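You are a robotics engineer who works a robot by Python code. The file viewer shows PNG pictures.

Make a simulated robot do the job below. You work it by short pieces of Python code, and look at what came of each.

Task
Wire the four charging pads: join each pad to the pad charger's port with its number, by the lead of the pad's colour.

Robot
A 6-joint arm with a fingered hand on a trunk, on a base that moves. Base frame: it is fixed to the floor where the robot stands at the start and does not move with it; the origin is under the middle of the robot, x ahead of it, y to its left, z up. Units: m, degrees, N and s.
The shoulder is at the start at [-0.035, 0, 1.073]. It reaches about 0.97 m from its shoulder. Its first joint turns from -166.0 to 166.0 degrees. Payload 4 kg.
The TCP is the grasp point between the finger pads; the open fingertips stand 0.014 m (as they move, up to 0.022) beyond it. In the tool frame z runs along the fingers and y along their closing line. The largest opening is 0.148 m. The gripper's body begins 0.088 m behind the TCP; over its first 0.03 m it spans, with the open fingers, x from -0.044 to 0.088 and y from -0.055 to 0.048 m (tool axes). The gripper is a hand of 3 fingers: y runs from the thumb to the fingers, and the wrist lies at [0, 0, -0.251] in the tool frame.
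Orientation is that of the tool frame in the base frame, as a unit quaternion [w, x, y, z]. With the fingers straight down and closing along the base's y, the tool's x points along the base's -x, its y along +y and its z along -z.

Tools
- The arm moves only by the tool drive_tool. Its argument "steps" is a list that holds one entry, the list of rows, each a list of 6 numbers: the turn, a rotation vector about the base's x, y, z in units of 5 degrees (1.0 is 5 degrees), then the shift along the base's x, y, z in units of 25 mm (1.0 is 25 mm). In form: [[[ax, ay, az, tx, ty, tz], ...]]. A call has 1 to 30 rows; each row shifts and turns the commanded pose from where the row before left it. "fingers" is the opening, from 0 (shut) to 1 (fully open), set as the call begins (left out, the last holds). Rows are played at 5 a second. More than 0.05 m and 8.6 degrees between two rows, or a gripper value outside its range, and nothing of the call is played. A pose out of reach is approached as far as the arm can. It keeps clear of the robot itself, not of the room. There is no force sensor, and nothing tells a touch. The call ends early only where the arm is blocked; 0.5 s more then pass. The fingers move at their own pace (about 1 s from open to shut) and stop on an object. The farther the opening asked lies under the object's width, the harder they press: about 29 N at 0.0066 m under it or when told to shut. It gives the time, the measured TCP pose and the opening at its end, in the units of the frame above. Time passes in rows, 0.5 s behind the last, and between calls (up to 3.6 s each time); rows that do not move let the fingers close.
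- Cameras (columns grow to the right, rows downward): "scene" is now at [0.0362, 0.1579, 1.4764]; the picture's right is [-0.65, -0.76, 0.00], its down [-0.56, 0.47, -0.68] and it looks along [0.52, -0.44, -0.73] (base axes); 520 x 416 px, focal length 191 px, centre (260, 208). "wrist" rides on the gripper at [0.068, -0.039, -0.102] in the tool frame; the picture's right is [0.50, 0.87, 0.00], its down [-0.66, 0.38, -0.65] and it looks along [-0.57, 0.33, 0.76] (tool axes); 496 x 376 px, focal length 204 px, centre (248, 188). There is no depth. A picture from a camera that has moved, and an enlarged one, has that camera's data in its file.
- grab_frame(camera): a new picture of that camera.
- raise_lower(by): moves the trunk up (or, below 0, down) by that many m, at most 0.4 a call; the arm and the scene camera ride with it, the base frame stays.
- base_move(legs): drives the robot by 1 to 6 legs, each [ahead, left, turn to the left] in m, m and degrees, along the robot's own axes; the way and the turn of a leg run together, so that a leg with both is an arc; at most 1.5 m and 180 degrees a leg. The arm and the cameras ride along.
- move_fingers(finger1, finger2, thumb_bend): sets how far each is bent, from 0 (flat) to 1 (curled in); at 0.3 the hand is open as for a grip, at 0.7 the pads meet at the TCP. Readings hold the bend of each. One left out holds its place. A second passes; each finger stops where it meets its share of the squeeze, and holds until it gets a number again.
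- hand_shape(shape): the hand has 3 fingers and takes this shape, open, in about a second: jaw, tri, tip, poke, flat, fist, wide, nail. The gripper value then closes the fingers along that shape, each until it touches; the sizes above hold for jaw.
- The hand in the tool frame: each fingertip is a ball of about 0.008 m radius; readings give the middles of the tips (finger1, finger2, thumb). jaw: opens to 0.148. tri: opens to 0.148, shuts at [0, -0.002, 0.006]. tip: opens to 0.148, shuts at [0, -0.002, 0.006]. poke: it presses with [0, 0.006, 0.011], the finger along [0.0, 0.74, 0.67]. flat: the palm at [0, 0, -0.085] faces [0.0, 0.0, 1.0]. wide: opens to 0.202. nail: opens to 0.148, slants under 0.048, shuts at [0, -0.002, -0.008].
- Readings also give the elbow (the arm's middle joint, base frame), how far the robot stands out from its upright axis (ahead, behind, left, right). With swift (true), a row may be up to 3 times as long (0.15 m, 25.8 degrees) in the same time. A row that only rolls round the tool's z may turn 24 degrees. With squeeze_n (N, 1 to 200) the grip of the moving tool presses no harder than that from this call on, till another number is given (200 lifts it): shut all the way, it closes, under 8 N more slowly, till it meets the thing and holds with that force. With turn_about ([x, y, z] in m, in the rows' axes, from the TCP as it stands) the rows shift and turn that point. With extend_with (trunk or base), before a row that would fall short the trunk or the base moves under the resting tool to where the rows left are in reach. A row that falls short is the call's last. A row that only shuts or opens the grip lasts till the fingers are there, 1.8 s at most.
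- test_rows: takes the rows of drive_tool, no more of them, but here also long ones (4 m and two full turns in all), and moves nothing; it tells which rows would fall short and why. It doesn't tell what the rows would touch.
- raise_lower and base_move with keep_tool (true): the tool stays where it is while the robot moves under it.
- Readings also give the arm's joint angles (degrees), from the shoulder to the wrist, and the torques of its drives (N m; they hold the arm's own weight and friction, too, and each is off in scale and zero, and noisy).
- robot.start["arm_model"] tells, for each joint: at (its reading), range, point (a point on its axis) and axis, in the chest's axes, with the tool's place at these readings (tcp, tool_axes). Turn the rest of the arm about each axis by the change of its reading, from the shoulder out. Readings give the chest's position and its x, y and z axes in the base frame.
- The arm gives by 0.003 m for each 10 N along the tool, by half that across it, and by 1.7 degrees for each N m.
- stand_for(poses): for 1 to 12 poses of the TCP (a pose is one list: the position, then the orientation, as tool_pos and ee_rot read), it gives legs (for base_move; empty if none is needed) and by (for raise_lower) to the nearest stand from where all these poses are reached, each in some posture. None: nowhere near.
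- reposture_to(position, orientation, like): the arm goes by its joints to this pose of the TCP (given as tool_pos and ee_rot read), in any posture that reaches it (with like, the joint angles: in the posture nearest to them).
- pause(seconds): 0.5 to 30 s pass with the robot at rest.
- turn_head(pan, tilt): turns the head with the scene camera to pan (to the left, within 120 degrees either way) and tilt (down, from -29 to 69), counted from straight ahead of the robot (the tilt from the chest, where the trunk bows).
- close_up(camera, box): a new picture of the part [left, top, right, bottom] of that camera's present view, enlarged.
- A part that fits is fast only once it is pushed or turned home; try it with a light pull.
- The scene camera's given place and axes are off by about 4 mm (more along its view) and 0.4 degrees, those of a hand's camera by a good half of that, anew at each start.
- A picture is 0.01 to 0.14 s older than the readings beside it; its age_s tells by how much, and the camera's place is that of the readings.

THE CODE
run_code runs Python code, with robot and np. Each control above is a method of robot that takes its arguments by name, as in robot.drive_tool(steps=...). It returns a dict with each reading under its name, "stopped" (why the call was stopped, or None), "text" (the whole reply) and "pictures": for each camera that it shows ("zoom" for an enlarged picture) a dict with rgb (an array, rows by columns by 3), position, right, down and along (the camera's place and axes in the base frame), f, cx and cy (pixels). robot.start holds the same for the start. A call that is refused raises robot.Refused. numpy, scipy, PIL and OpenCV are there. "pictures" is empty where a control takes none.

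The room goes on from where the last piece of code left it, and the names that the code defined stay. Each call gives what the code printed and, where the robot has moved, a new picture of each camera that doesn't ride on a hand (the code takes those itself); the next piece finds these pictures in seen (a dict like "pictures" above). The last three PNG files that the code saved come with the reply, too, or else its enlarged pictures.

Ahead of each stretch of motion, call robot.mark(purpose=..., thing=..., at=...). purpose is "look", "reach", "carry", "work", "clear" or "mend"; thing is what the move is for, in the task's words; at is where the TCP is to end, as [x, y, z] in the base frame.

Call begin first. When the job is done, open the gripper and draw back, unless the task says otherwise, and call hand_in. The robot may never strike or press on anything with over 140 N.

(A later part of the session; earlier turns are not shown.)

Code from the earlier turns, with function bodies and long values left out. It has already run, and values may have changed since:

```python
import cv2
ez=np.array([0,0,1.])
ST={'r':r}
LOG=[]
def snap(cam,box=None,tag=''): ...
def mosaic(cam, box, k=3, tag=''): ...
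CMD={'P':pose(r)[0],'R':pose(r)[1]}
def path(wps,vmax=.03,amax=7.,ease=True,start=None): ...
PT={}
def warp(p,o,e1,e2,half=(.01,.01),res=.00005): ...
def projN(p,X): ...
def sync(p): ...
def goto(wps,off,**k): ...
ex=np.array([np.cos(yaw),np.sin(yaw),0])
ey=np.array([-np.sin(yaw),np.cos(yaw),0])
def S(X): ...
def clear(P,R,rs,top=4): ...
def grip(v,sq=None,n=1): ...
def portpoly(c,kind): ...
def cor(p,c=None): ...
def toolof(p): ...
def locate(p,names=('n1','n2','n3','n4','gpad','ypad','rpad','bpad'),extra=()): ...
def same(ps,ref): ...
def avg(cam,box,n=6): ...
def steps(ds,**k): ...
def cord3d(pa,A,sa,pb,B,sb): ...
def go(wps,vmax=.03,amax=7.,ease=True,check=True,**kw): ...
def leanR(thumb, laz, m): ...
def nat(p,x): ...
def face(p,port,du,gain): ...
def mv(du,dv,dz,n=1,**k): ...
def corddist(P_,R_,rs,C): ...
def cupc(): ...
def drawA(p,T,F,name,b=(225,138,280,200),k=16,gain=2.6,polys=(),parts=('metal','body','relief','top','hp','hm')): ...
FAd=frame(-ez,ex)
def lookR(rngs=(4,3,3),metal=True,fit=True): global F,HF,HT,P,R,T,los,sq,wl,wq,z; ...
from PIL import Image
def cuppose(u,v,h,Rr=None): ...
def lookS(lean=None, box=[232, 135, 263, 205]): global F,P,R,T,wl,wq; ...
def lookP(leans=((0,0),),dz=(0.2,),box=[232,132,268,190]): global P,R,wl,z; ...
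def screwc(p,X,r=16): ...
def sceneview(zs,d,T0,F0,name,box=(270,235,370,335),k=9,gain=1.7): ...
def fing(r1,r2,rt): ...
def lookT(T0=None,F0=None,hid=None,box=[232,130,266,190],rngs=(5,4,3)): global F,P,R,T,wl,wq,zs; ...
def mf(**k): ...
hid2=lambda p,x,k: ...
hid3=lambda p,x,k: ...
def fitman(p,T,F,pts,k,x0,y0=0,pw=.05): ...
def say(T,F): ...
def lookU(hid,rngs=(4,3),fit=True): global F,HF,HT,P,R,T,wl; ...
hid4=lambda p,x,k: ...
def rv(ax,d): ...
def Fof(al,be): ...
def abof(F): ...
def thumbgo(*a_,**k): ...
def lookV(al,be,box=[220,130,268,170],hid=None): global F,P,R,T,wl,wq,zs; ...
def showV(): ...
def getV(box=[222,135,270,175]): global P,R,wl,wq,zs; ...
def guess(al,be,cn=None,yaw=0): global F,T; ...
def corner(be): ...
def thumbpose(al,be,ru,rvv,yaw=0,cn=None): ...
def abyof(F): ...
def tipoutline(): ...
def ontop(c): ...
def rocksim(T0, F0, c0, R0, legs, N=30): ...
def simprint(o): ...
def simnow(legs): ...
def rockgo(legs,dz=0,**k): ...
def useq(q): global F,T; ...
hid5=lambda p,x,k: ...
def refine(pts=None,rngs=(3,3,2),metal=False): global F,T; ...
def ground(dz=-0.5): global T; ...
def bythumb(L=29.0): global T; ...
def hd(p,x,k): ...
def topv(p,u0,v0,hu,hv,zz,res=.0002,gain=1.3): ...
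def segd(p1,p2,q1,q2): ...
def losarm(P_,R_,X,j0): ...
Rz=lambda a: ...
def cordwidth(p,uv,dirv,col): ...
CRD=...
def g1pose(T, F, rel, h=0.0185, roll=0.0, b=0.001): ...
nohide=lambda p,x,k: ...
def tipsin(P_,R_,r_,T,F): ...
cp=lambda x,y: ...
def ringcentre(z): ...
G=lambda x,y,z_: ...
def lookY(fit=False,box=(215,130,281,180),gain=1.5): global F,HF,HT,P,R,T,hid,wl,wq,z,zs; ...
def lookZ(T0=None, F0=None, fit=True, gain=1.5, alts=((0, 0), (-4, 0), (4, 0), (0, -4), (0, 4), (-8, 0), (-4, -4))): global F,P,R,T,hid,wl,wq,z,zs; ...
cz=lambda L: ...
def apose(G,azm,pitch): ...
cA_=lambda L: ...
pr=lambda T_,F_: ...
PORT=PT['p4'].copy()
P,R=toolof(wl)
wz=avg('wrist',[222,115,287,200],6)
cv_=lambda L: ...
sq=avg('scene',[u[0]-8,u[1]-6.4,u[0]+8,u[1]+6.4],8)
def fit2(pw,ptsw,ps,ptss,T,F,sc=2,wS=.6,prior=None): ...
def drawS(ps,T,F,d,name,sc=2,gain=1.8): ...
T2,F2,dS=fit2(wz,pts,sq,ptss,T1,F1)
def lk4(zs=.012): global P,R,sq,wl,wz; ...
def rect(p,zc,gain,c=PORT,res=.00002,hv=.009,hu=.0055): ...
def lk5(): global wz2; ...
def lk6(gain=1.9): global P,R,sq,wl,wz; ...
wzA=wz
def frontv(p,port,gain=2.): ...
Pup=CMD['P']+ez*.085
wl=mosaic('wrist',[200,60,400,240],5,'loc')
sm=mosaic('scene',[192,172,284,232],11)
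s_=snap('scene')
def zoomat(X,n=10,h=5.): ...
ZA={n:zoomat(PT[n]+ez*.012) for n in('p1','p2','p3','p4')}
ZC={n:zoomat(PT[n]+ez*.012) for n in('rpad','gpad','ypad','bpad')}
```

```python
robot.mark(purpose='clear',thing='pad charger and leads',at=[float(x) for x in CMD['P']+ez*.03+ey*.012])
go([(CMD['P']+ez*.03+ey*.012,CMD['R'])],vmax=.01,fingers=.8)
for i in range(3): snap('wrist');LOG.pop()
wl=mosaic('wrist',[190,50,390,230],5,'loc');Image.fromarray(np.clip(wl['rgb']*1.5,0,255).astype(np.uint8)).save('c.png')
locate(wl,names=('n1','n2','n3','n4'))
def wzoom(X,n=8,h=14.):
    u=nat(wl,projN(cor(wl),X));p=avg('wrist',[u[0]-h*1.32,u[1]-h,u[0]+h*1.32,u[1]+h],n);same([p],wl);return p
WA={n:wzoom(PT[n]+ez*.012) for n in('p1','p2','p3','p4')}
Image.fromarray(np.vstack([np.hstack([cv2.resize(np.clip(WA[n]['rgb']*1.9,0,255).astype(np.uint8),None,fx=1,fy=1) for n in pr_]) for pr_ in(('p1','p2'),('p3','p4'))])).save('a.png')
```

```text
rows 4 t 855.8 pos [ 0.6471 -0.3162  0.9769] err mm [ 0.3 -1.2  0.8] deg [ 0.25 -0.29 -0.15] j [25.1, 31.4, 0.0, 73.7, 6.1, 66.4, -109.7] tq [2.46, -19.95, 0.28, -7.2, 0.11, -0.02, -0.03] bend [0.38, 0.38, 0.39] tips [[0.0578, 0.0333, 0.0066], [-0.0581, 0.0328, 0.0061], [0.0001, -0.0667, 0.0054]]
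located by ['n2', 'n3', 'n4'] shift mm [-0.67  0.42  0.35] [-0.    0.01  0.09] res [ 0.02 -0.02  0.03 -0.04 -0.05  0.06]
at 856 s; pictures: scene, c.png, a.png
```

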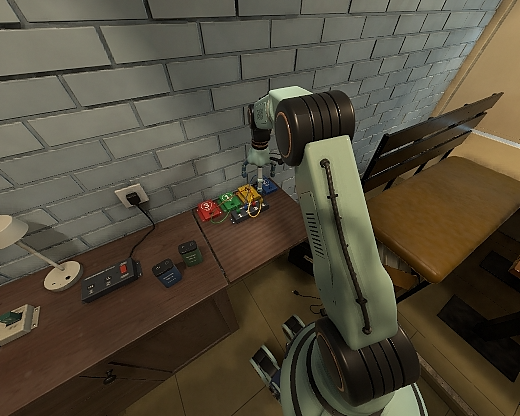

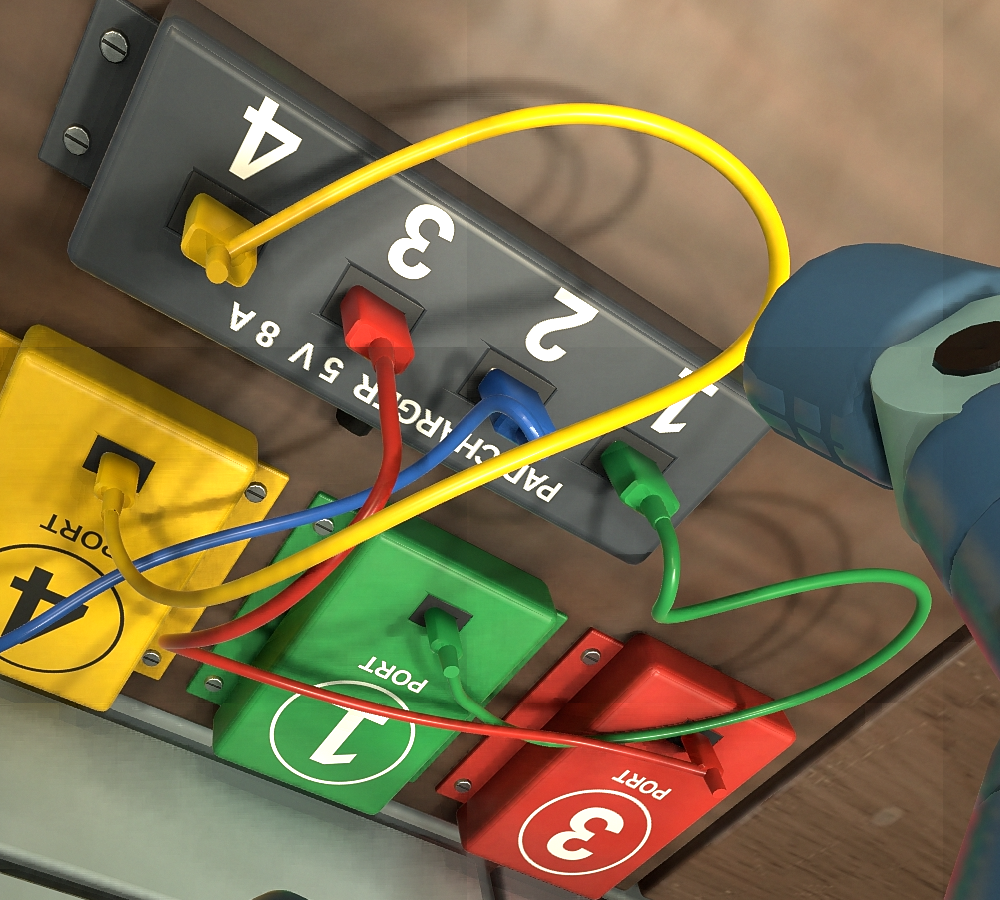

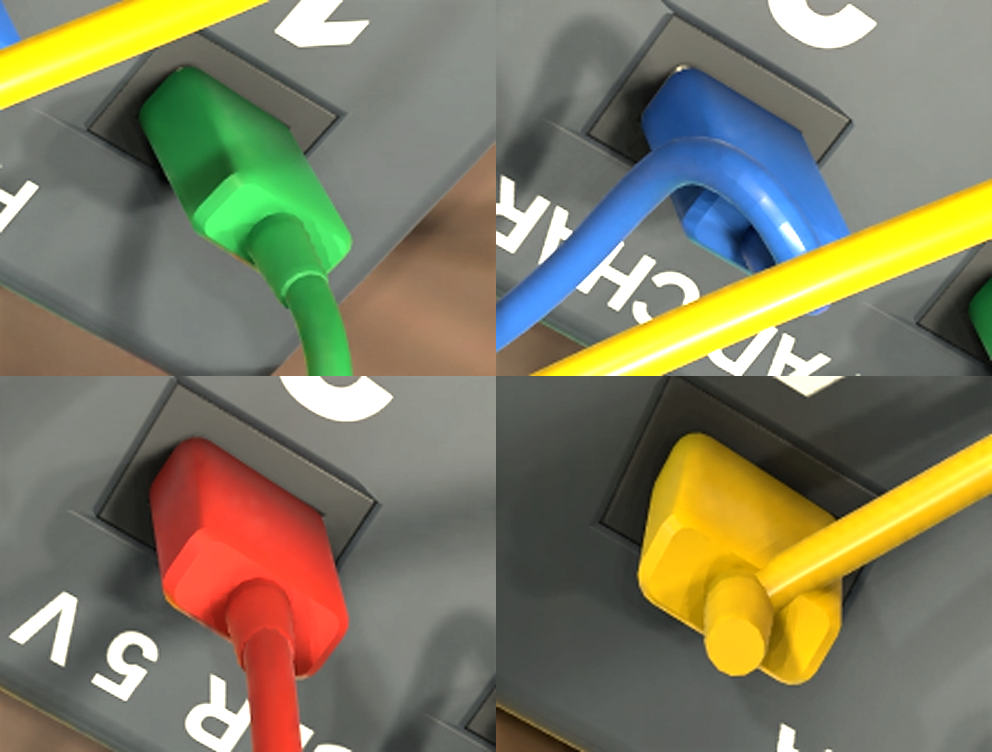

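```python
def prof(p,n,vs=(-.004,.004)):
    res=.00002;im=warp(p,PT[n]-ex*.004,-ey,-ex,(.011,.005),res).astype(float);return im
rows_=[]
for n in('p1','p2','p3','p4'):
    a_,b_=prof(WA[n],n),prof(ZA[n],n)
    ims=[]
    for im in(a_,b_):
        im=(np.clip(im*2/255,0,1)**.7*255).astype(np.uint8).copy()
        for k in range(-9,2):
            y=int(im.shape[0]/2-(k*.001+.004)/.00002);cv2.line(im,(0,y),(40,y),(255,0,255),2);cv2.putText(im,str(k),(45,y+8),0,.9,(255,0,255),2)
        ims.append(cv2.resize(im,None,fx=.5,fy=.5,interpolation=cv2.INTER_AREA))
    rows_.append(np.hstack(ims))
    cw,cs=cor(WA[n])['position'],cor(ZA[n])['position'];dw,ds=S(PT[n]-cw),S(PT[n]-cs);print(n,'wrist du/dz',round(-dw[0]/dw[2],3),'scene',round(-ds[0]/ds[2],3))
Image.fromarray(np.vstack(rows_)).save('a.png')
```

```text
p1 wrist du/dz 0.286 scene 0.829
p2 wrist du/dz 0.286 scene 0.829
p3 wrist du/dz 0.286 scene 0.829
p4 wrist du/dz 0.286 scene 0.829
at 856 s; pictures: a.png
```

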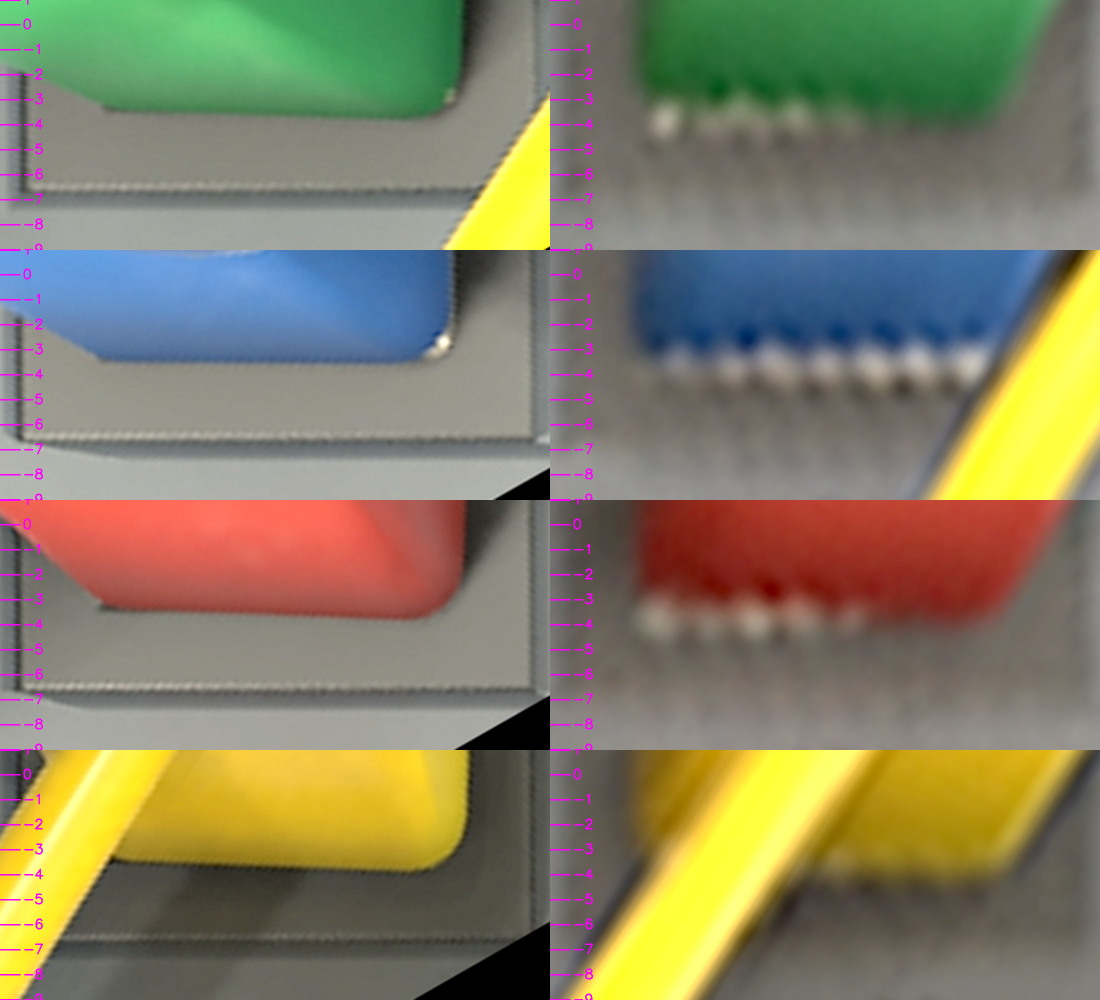

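```python
cand=[p for p in LOG if p['cam']=='wrist' and p.get('tag')=='loc' and p['t']>500]
out=[]
for p in cand:
    c=cor(p);u=projN(c,PT['p2']);d=S(PT['p2']-c['position']);h_,w__=p['rgb'].shape[:2]
    if 20<u[0]<w__-20 and 20<u[1]<h_-20: out.append((p,d))
print(len(out));print([(p['t'],round(-d[0]/d[2],2),round(-d[1]/d[2],2),round(np.linalg.norm(d),2)) for p,d in out][-60:])
pf=[p for p,d in out if abs(p['t']-833.8)<.1][-1]
rows_=[]
for n in('p2','p3'):
    im=prof(pf,n);im=(np.clip(im*1.6/255,0,1)**.7*255).astype(np.uint8).copy()
    for k in range(-9,2):
        y=int(im.shape[0]/2-(k*.001+.004)/.00002);cv2.line(im,(0,y),(40,y),(255,0,255),2);cv2.putText(im,str(k),(45,y+8),0,.9,(255,0,255),2)
    rows_.append(im)
Image.fromarray(np.vstack(rows_)).save('a.png');d=S(PT['p2']-cor(pf)['position']);print(-d[:2]/d[2])
```

```text
32
[(639.6, np.float64(-0.47), np.float64(-0.02), np.float64(0.16)), (641.2, np.float64(-0.5), np.float64(-0.1), np.float64(0.15)), (642.2, np.float64(-0.51), np.float64(-0.09), np.float64(0.14)), (643.7, np.float64(-0.53), np.float64(-0.1), np.float64(0.14)), (644.6, np.float64(-0.52), np.float64(-0.1), np.float64(0.14)), (646.3, np.float64(-0.52), np.float64(-0.11), np.float64(0.14)), (647.5, np.float64(-0.53), np.float64(-0.11), np.float64(0.14)), (649.5, np.float64(-0.51), np.float64(0.08), np.float64(0.15)), (653.4, np.float64(-0.48), np.float64(0.11), np.float64(0.16)), (656.3, np.float64(-0.47), np.float64(0.11), np.float64(0.16)), (658.9, np.float64(-0.5), np.float64(0.08), np.float64(0.16)), (660.8, np.float64(-0.49), np.float64(0.09), np.float64(0.15)), (796.6, np.float64(-0.6), np.float64(-0.0), np.float64(0.15)), (833.8, np.float64(0.85), np.float64(1.06), np.float64(0.31)), (836.1, np.float64(0.44), np.float64(0.88), np.float64(0.21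)), (837.2, np.float64(0.5), np.float64(1.05), np.float64(0.2)), (837.8, np.float64(0.51), np.float64(1.07), np.float64(0.2)), (838.5, np.float64(0.53), np.float64(1.08), np.float64(0.2)), (839.2, np.float64(0.53), np.float64(1.08), np.float64(0.2)), (840.0, np.float64(0.53), np.float64(1.09), np.float64(0.2)), (840.8, np.float64(0.51), np.float64(1.1), np.float64(0.2)), (841.6, np.float64(0.52), np.float64(1.12), np.float64(0.2)), (842.5, np.float64(0.52), np.float64(1.12), np.float64(0.19)), (843.4, np.float64(0.54), np.float64(1.15), np.float64(0.19)), (845.5, np.float64(0.47), np.float64(0.85), np.float64(0.2)), (848.2, np.float64(0.49), np.float64(0.86), np.float64(0.2)), (849.2, np.float64(0.49), np.float64(0.87), np.float64(0.2)), (850.6, np.float64(0.52), np.float64(0.91), np.float64(0.19)), (851.7, np.float64(0.52), np.float64(0.91), np.float64(0.19)), (852.3, np.float64(0.52), np.float64(0.92), np.float64(0.19)), (854.6, np.float64(0.33), np.float64(0.58), np.float64(0.25)), (855.8, np.float64(0.29), np.float64(0.45), np.float64(0.27))]
[0.8504 1.0588]
at 856 s; pictures: a.png
```

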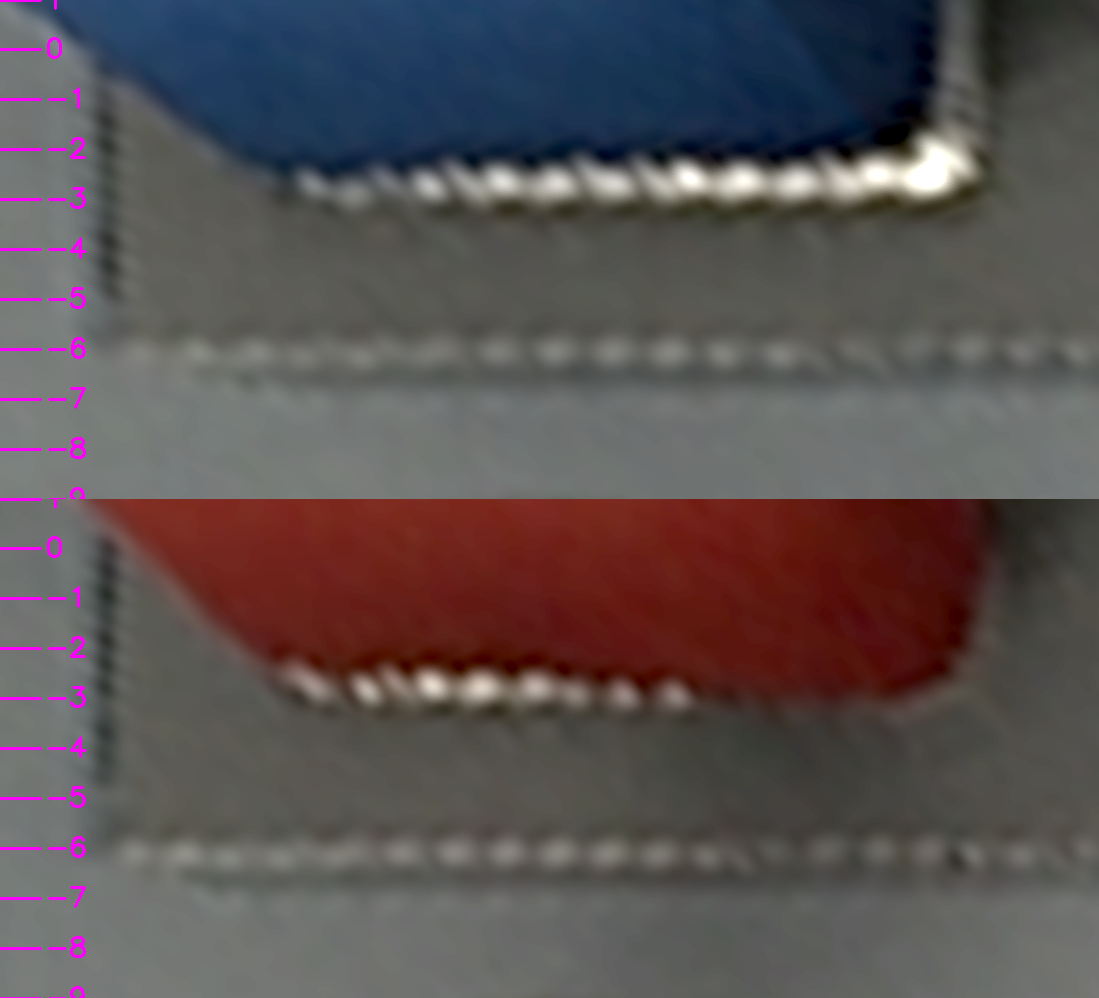

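```python
sm=mosaic('scene',[228,180,272,222],20);Image.fromarray(np.clip(sm['rgb']*1.5,0,255).astype(np.uint8)).save('a.png')
wm=mosaic('wrist',[255,105,345,185],11);same([wm],wl);Image.fromarray(np.clip(wm['rgb']*1.5,0,255).astype(np.uint8)).save('b.png')
```

```text
at 856 s; pictures: a.png, b.png
```

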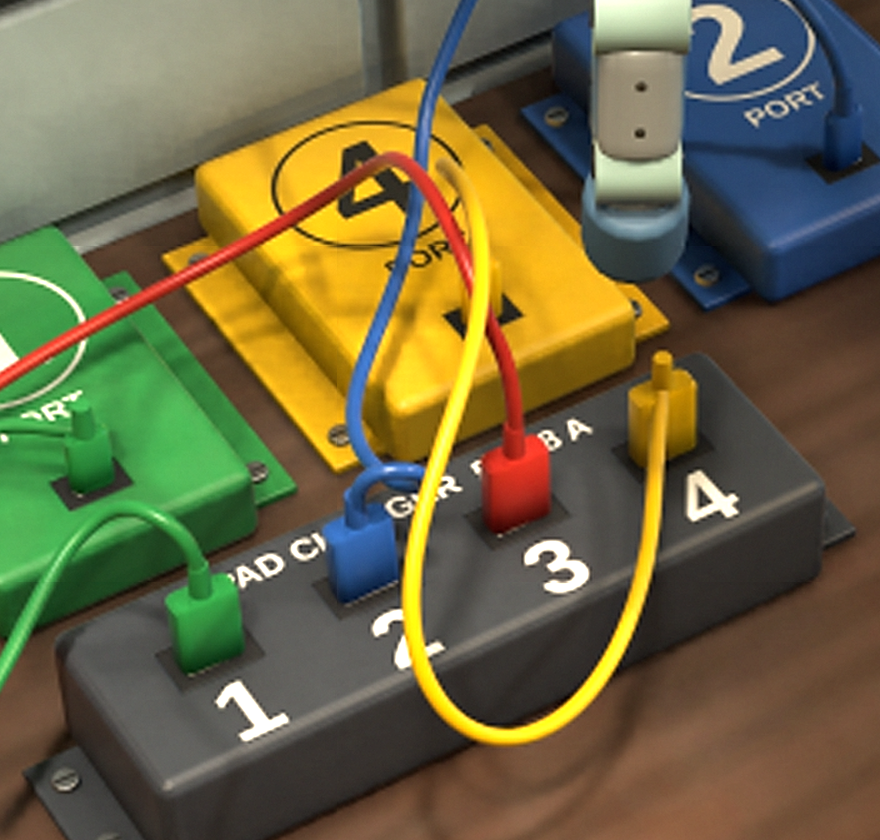

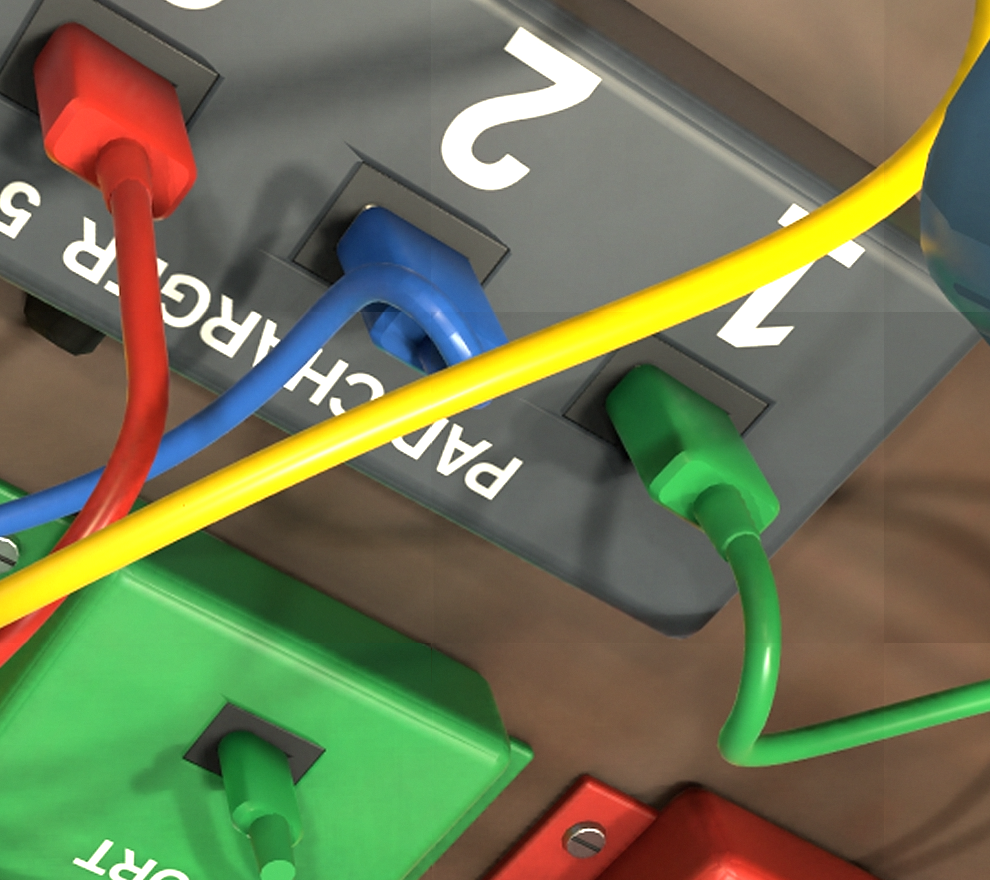

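```python
YS=[(445,167),(468,200),(482,260),(478,330),(455,410),(428,495),(412,590),(420,670),(455,720),(505,737),(560,720),(610,665),(645,570),(657,470),(660,400)]
print('yellow');CYL=cord3d(wl,[(190,598),(270,578),(350,538),(430,498),(520,457),(610,420),(700,380),(750,345),(780,275),(760,205),(690,140),(590,110),(490,122),(380,168),(280,222)],1,sm,YS,1)
print('green');CGA=cord3d(wm,[(742,545),(765,600),(767,660),(748,715),(738,750),(830,735),(960,705)],1,sm,[(198,565),(185,538),(155,515),(120,509),(85,530),(45,595),(0,680)],1)
print('blue');CBA=cord3d(wm,[(462,360),(440,315),(410,288),(380,280)],1,sm,[(357,500),(365,483),(385,473),(412,473),(425,480)],1)
CBA2=cord3d(wm,[(300,352),(250,400),(190,442),(40,505)],1,sm,[(400,480),(372,462),(356,425),(362,375),(390,300),(412,225),(424,130)],1)
CBL=np.vstack([PT['p2']+ez*.03,CBA,CBA2])
for th in(190,200,210,220,230,250,270,310,330):
  for laz,m in((0,0),(90,8),(45,8)):
    R_=leanR(th,laz,m);P_=PT['p2']+ez*.028-R_@[0,0,.006];rs=[.007]*3
    print(th,laz,m,clear(P_,R_,rs,6)[-1:],'Y',corddist(P_,R_,rs,CYL)[:1],'R',corddist(P_,R_,rs,np.array(CRD))[:1],'G',corddist(P_,R_,rs,CGA)[:1],'B',corddist(P_,R_,rs,CBL[2:])[:1])
```

```text
yellow
(190, 598) [ 0.7398 -0.2157  0.893 ] 0.05 0
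(270, 578) [ 0.7181 -0.2079  0.9068] 0.06 17
(350, 538) [ 0.6996 -0.2011  0.9124] 0.11 37
(430, 498) [ 0.6847 -0.1934  0.9131] 0.01 56
(520, 457) [ 0.6704 -0.184   0.9124] 0.06 76
(610, 420) [ 0.6587 -0.1712  0.906 ] 0.03 100
(700, 380) [ 0.6468 -0.1568  0.8966] 0.03 127
(750, 345) [ 0.6385 -0.1485  0.8885] 0.07 144
(780, 275) [ 0.6275 -0.1428  0.8705] 0.03 175
(760, 205) [ 0.6206 -0.1484  0.8562] 0.06 204
(690, 140) [ 0.6191 -0.1645  0.8449] 0.04 237
(590, 110) [ 0.6252 -0.1851  0.8421] 0.0 268
(490, 122) [ 0.6374 -0.2008  0.8401] 0.09 286
(380, 168) [ 0.666  -0.203   0.7817] 0.0 256
(280, 222) [ 0.6722 -0.2309  0.8537] 0.03 335
green
(742, 545) [ 0.6832 -0.1192  0.8661] 0.04 1
(765, 600) [ 0.6845 -0.1176  0.8738] 0.05 24
(767, 660) [ 0.7064 -0.0782  0.8305] 0.0 150
(748, 715) [ 0.705  -0.0924  0.8537] 0.04 123
(738, 750) [ 0.7031 -0.1017  0.8687] 0.15 101
(830, 735) [ 0.6968 -0.0929  0.8677] 0.04 116
(960, 705) [ 0.677  -0.1069  0.8945] 0.04 55
blue
(462, 360) [ 0.6784 -0.1641  0.8738] 0.01 52
(440, 315) [ 0.6758 -0.1689  0.8735] 0.01 75
(410, 288) [ 0.6759 -0.1718  0.8703] 0.02 95
(380, 280) [ 0.6779 -0.1733  0.867 ] 0.13 100
(300, 352) [ 0.6912 -0.1715  0.8576] 0.08 7
(250, 400) [ 0.6996 -0.1715  0.8547] 0.01 24
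(190, 442) [ 0.7082 -0.1732  0.8522] 0.04 38
(40, 505) [ 0.7254 -0.1819  0.8479] 0.05 64
190 0 0 [(np.float64(4.1), 'tip2', 'bA')] Y [(np.float64(-10.5), 'l2')] R [(np.float64(-3.1), 'mj1')] G [(np.float64(11.7), 'dj0')] B [(np.float64(-1.1), 'cap2')]
190 90 8 [(np.float64(4.2), 'tip2', 'bA')] Y [(np.float64(-10.4), 'l2')] R [(np.float64(4.9), 'mj1')] G [(np.float64(7.6), 'dj0')] B [(np.float64(0.3), 'cap2')]
190 45 8 [(np.float64(4.5), 'cap1', 'bAr')] Y [(np.float64(-8.2), 'l2')] R [(np.float64(1.4), 'mj1')] G [(np.float64(9.1), 'dj0')] B [(np.float64(-0.3), 'cap2')]
200 0 0 [(np.float64(4.0), 'tip2', 'bA')] Y [(np.float64(-7.6), 'l2')] R [(np.float64(1.7), 'mj1')] G [(np.float64(10.1), 'dj0')] B [(np.float64(-3.0), 'cap2')]
200 90 8 [(np.float64(4.3), 'tip2', 'bA')] Y [(np.float64(-11.8), 'l2')] R [(np.float64(9.5), 'mj1')] G [(np.float64(4.8), 'mj0')] B [(np.float64(-1.7), 'cap2')]
200 45 8 [(np.float64(4.5), 'cap1', 'bAr')] Y [(np.float64(-11.3), 'l2')] R [(np.float64(6.2), 'mj1')] G [(np.float64(7.2), 'dj0')] B [(np.float64(-2.2), 'cap2')]
210 0 0 [(np.float64(3.8), 'tip2', 'bA')] Y [(np.float64(-5.0), 'l2')] R [(np.float64(7.7), 'mj1')] G [(np.float64(8.1), 'mj0')] B [(np.float64(-4.9), 'cap2')]
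210 90 8 [(np.float64(4.3), 'tip2', 'bA')] Y [(np.float64(-9.9), 'l2')] R [(np.float64(15.1), 'mj1')] G [(np.float64(0.3), 'mj0')] B [(np.float64(-3.6), 'cap2')]
210 45 8 [(np.float64(4.6), 'cap1', 'bAr')] Y [(np.float64(-11.5), 'l2')] R [(np.float64(12.1), 'mj1')] G [(np.float64(4.5), 'mj0')] B [(np.float64(-4.0), 'cap2')]
220 0 0 [(np.float64(3.7), 'tip2', 'bA')] Y [(np.float64(-3.2), 'l2')] R [(np.float64(14.2), 'mj1')] G [(np.float64(7.5), 'mj0')] B [(np.float64(-6.4), 'cap2')]
220 90 8 [(np.float64(4.3), 'tip2', 'bA')] Y [(np.float64(-8.3), 'l2')] R [(np.float64(21.3), 'mj1')] G [(np.float64(-0.8), 'mj0')] B [(np.float64(-5.2), 'cap2')]
220 45 8 [(np.float64(4.6), 'tip2', 'bA')] Y [(np.float64(-9.5), 'l2')] R [(np.float64(18.6), 'mj1')] G [(np.float64(2.4), 'mj0')] B [(np.float64(-5.4), 'cap2')]
230 0 0 [(np.float64(3.7), 'tip1', 'bA')] Y [(np.float64(-1.8), 'l2')] R [(np.float64(15.4), 'dj2')] G [(np.float64(9.9), 'mj0')] B [(np.float64(-7.1), 'cap2')]
230 90 8 [(np.float64(4.3), 'tip2', 'bA')] Y [(np.float64(-7.0), 'l2')] R [(np.float64(18.4), 'dj2')] G [(np.float64(2.2), 'mj0')] B [(np.float64(-6.1), 'cap2')]
230 45 8 [(np.float64(4.5), 'tip2', 'bA')] Y [(np.float64(-7.4), 'l2')] R [(np.float64(16.3), 'dj2')] G [(np.float64(3.9), 'mj0')] B [(np.float64(-6.0), 'cap2')]
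250 0 0 [(np.float64(3.7), 'tip1', 'bA')] Y [(np.float64(-1.0), 'mj2')] R [(np.float64(8.4), 'dj2')] G [(np.float64(18.2), 'dj0')] B [(np.float64(-5.5), 'cap2')]
250 90 8 [(np.float64(4.4), 'tip2', 'bA')] Y [(np.float64(-5.0), 'l2')] R [(np.float64(11.6), 'dj2')] G [(np.float64(14.0), 'mj0')] B [(np.float64(-5.2), 'cap2')]
250 45 8 [(np.float64(4.3), 'tip2', 'bA')] Y [(np.float64(-5.6), 'mj2')] R [(np.float64(8.4), 'l2')] G [(np.float64(14.0), 'mj0')] B [(np.float64(-4.4), 'cap2')]
270 0 0 [(np.float64(3.8), 'tip0', 'bA')] Y [(np.float64(-6.6), 'mj2')] R [(np.float64(-1.7), 'l2')] G [(np.float64(24.3), 'dj1')] B [(np.float64(-1.9), 'cap2')]
270 90 8 [(np.float64(4.4), 'cap1', 'bAr')] Y [(np.float64(-8.0), 'mj2')] R [(np.float64(3.2), 'l2')] G [(np.float64(21.2), 'dj1')] B [(np.float64(-1.7), 'cap2')]
270 45 8 [(np.float64(4.1), 'tip2', 'bA')] Y [(np.float64(-9.3), 'mj2')] R [(np.float64(-0.6), 'l2')] G [(np.float64(22.6), 'dj0')] B [(np.float64(-0.8), 'cap2')]
310 0 0 [(np.float64(4.1), 'tip0', 'bA')] Y [(np.float64(-10.5), 'l0')] R [(np.float64(-3.1), 'mj2')] G [(np.float64(11.7), 'dj1')] B [(np.float64(-1.1), 'cap0')]
310 90 8 [(np.float64(4.2), 'tip2', 'bA')] Y [(np.float64(-10.4), 'l0')] R [(np.float64(4.9), 'mj2')] G [(np.float64(7.6), 'dj1')] B [(np.float64(0.3), 'cap0')]
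310 45 8 [(np.float64(4.5), 'cap2', 'bAr')] Y [(np.float64(-8.2), 'l0')] R [(np.float64(1.4), 'mj2')] G [(np.float64(9.1), 'dj1')] B [(np.float64(-0.3), 'cap0')]
330 0 0 [(np.float64(3.8), 'tip0', 'bA')] Y [(np.float64(-5.0), 'l0')] R [(np.float64(7.7), 'mj2')] G [(np.float64(8.1), 'mj1')] B [(np.float64(-4.9), 'cap0')]
330 90 8 [(np.float64(4.3), 'tip0', 'bA')] Y [(np.float64(-9.9), 'l0')] R [(np.float64(15.1), 'mj2')] G [(np.float64(0.3), 'mj1')] B [(np.float64(-3.6), 'cap0')]
330 45 8 [(np.float64(4.6), 'cap2', 'bAr')] Y [(np.float64(-11.5), 'l0')] R [(np.float64(12.1), 'mj2')] G [(np.float64(4.5), 'mj1')] B [(np.float64(-4.0), 'cap0')]
at 856 s; pictures: none, as the robot has not moved
```

```python
PORT=PT['p2'].copy();SLOT=PORT.copy()
Rc=leanR(199,0,0);Pc=PORT+ez*.0305-Rc@[0,0,.006]
off=sync(wl)
wps=[(Pc+ez*.085-ey*.012,leanR(215,0,0)),(Pc+ez*.06,Rc),(Pc+ez*.017,Rc)]
rows,pp,rr=path([(p_+off[0],off[1]@R_) for p_,R_ in wps],vmax=.016)
print([(round(S(p_)[2],3),corddist(p_,R_,[.016]*3,CYL)[0]) for p_,R_ in zip(pp,rr)][-8:])
robot.mark(purpose='mend',thing='blue lead, USB-A plug stands 0.7 mm proud in port 2',at=[float(x) for x in Pc])
goto(wps,off,vmax=.016,fingers=.1)
u2=projN(cor(s_),PORT+ez*.018)
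def lk7(names=('n1','n2','n3','n4'),gain=1.7):
    global wz,wl,P,R,sq
    for i in range(3): snap('wrist');LOG.pop()
    wz=avg('wrist',[210,110,290,205],4);wl=mosaic('wrist',[110,40,390,220],5,'loc');same([wz],wl);locate(wl,names=names);P,R=toolof(wl);c=cupc();print('tq',ST['r']['joint torques'][1:4:2])
    drawA(wz,PORT-ez*.0122,FAd,'a.png',b=(210,110,290,205),k=10,polys=[portpoly(PORT,'A')],gain=gain,parts=('metal','body','relief','top'))
    sq=avg('scene',[u2[0]-14,u2[1]-11.2,u2[0]+14,u2[1]+11.2],6);drawS(sq,PORT-ez*.0122,FAd,dS*0,'b.png');return c
c_=lk7();Image.fromarray(cv2.resize(np.clip(wl['rgb']*1.5,0,255).astype(np.uint8),None,fx=.7,fy=.7,interpolation=cv2.INTER_AREA)).save('c.png')
```

```text
[(np.float64(0.965), (np.float64(37.9), 'tip2')), (np.float64(0.961), (np.float64(33.5), 'tip2')), (np.float64(0.956), (np.float64(29.2), 'tip2')), (np.float64(0.944), (np.float64(21.2), 'tip2')), (np.float64(0.929), (np.float64(11.3), 'tip2')), (np.float64(0.913), (np.float64(0.6), 'cap2')), (np.float64(0.898), (np.float64(-6.0), 'dj2')), (np.float64(0.89), (np.float64(-12.8), 'dj2'))]
rows 13 t 858.8 pos [ 0.6579 -0.2509  0.8895] err mm [ 1.6 -2.7 -0.3] deg [ 0.19 -0.56 -0.24] j [17.4, 34.4, 0.0, 82.9, 3.7, 53.2, -30.6] tq [1.37, -21.14, 0.21, -6.32, 0.03, -0.14, 0.01] bend [0.66, 0.66, 0.66] tips [[0.0134, 0.0078, 0.0059], [-0.0126, 0.0079, 0.0059], [-0.001, -0.0153, 0.0067]]
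located by ['n1', 'n2'] shift mm [ 0.2  -0.81  0.02] [-0.01 -0.    0.  ] res [-0.01 -0.    0.    0.  ]
cup centre [-0.14 -0.65] radius 15.25 height 47.03
tq [-21.14, -6.32]
at 859 s; pictures: scene, a.png, b.png, c.png
```

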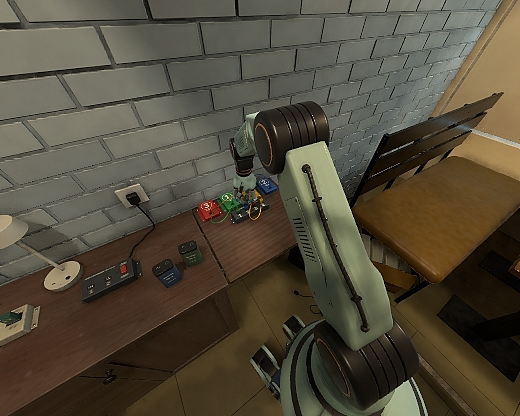

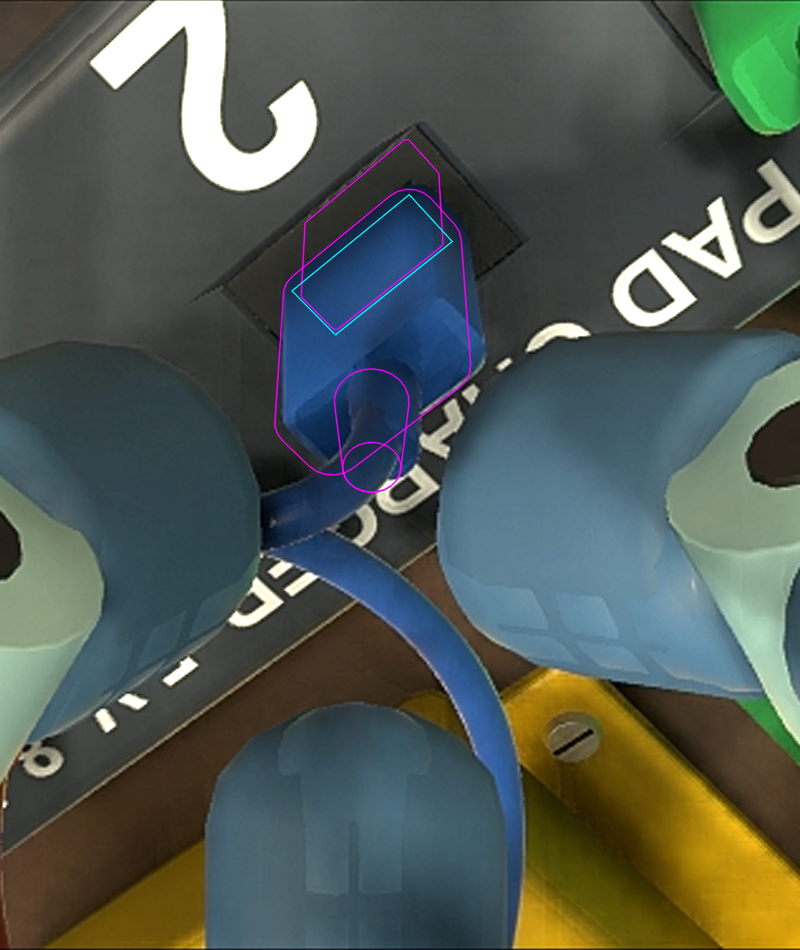

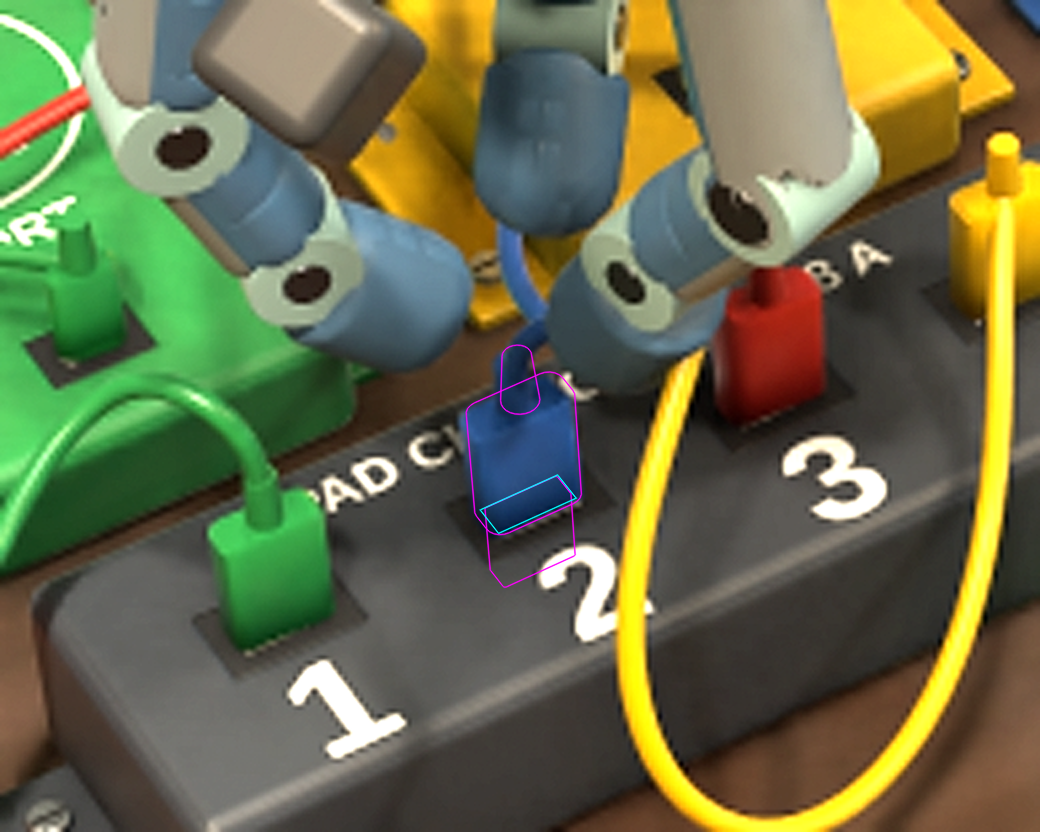

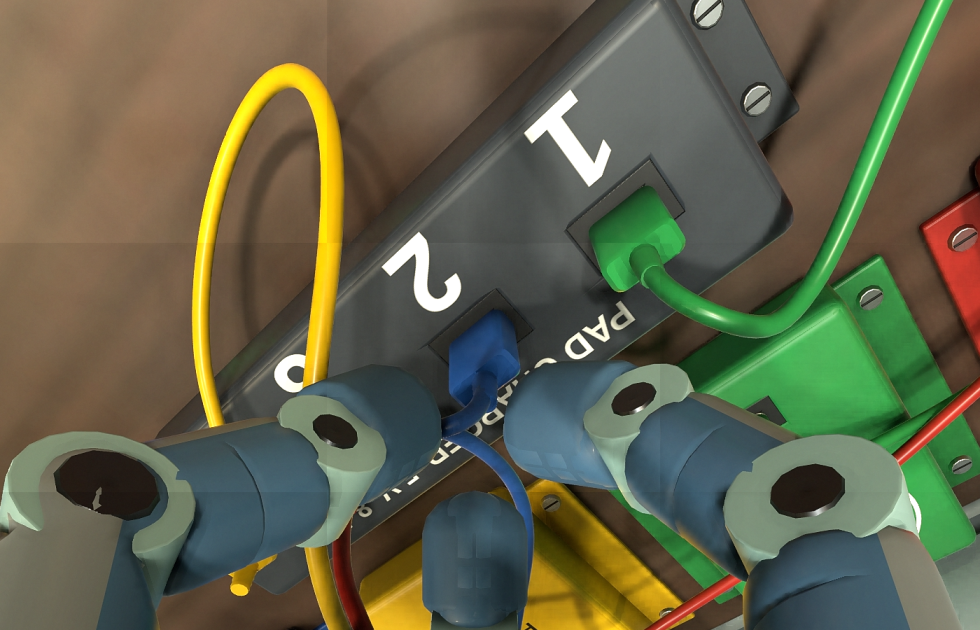

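```python
steps([(ex*.1+ey*1.4-ez*3)*.001,-ez*.005,-ez*.005,-ez*.003])
grip(0,14,3)
c_=lk7()
```

```text
None t 860.0 [0.6569, -0.2495, 0.8739] tq [1.66, -20.85, 0.33, -6.26, 0.03, -0.18, 0.03] tips [[0.0134, 0.0078, 0.0059], [-0.0126, 0.0079, 0.0059], [-0.001, -0.0153, 0.0067]]
None t 861.4 pos [0.6567, -0.2492, 0.8758] width 0.0 bend [0.68, 0.7, 0.7] tips [[0.0079, 0.0036, 0.008], [-0.0059, 0.0034, 0.0069], [-0.0001, -0.0082, 0.0076]] tq [1.5, -18.32, 0.06, -5.36, 0.01, 0.0, -0.01]
located by ['n1', 'n2'] shift mm [ 0.17 -0.    0.56] [-0.01 -0.    0.02] res [-0.01 -0.03  0.02  0.03]
cup centre [0.45 0.92] radius 7.91 height 31.86
tq [-18.32, -5.36]
at 862 s; pictures: scene, a.png, b.png
```

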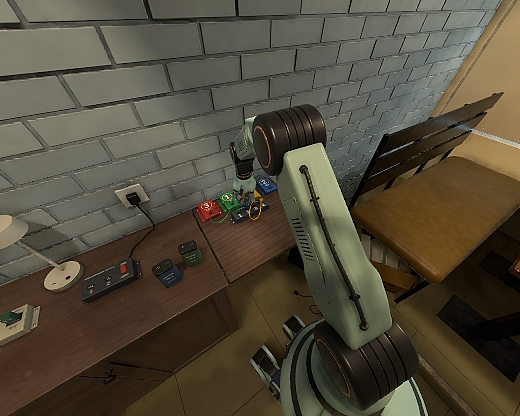

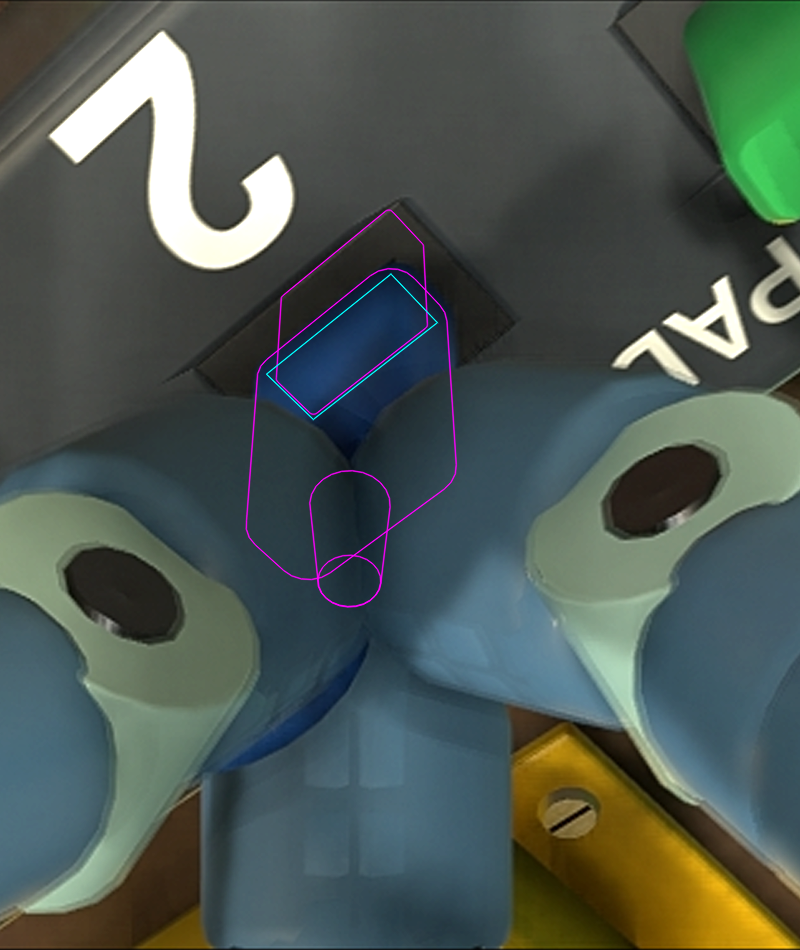

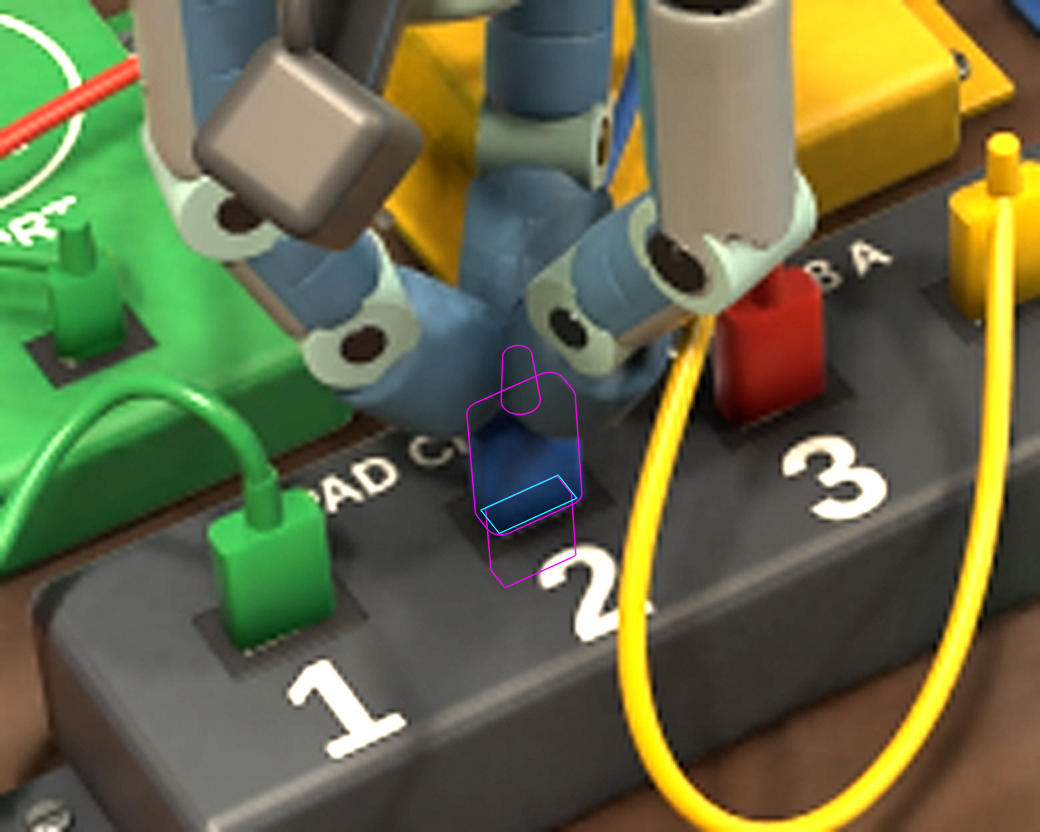

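```python
wzB=wz;mv(-.4,-1.1,-6,4)
c_=lk7()
def frontv2(p,gain=3.): 
    im=warp(p,PORT-ex*.003,-ey,-ex,(.011,.005),.000025).astype(float);im=(np.clip(im*gain/255,0,1)**.7*255).astype(np.uint8).copy()
    for k in range(-7,2):
        y=int(im.shape[0]/2-(k*.001+.003)/.000025);cv2.line(im,(0,y),(30,y),(255,0,255),1);cv2.putText(im,str(k),(35,y+6),0,.6,(255,0,255),1)
    return im
Image.fromarray(np.vstack([frontv2(wzB),frontv2(wz)])).save('c.png')
```

```text
None t 862.7 [0.6584, -0.2505, 0.8734] tq [2.27, -13.43, 0.22, -3.1, -0.15, 0.03, -0.07] tips [[0.0084, 0.0035, 0.0081], [-0.0071, 0.0044, 0.0071], [0.0008, -0.0065, 0.0071]]
located by ['n1', 'n2'] shift mm [0.29 0.7  0.78] [ 0.   -0.01  0.01] res [ 0.01 -0.01 -0.    0.01]
cup centre [2.55 0.45] radius 8.11 height 29.76
tq [-13.43, -3.1]
at 863 s; pictures: scene, a.png, b.png, c.png
```

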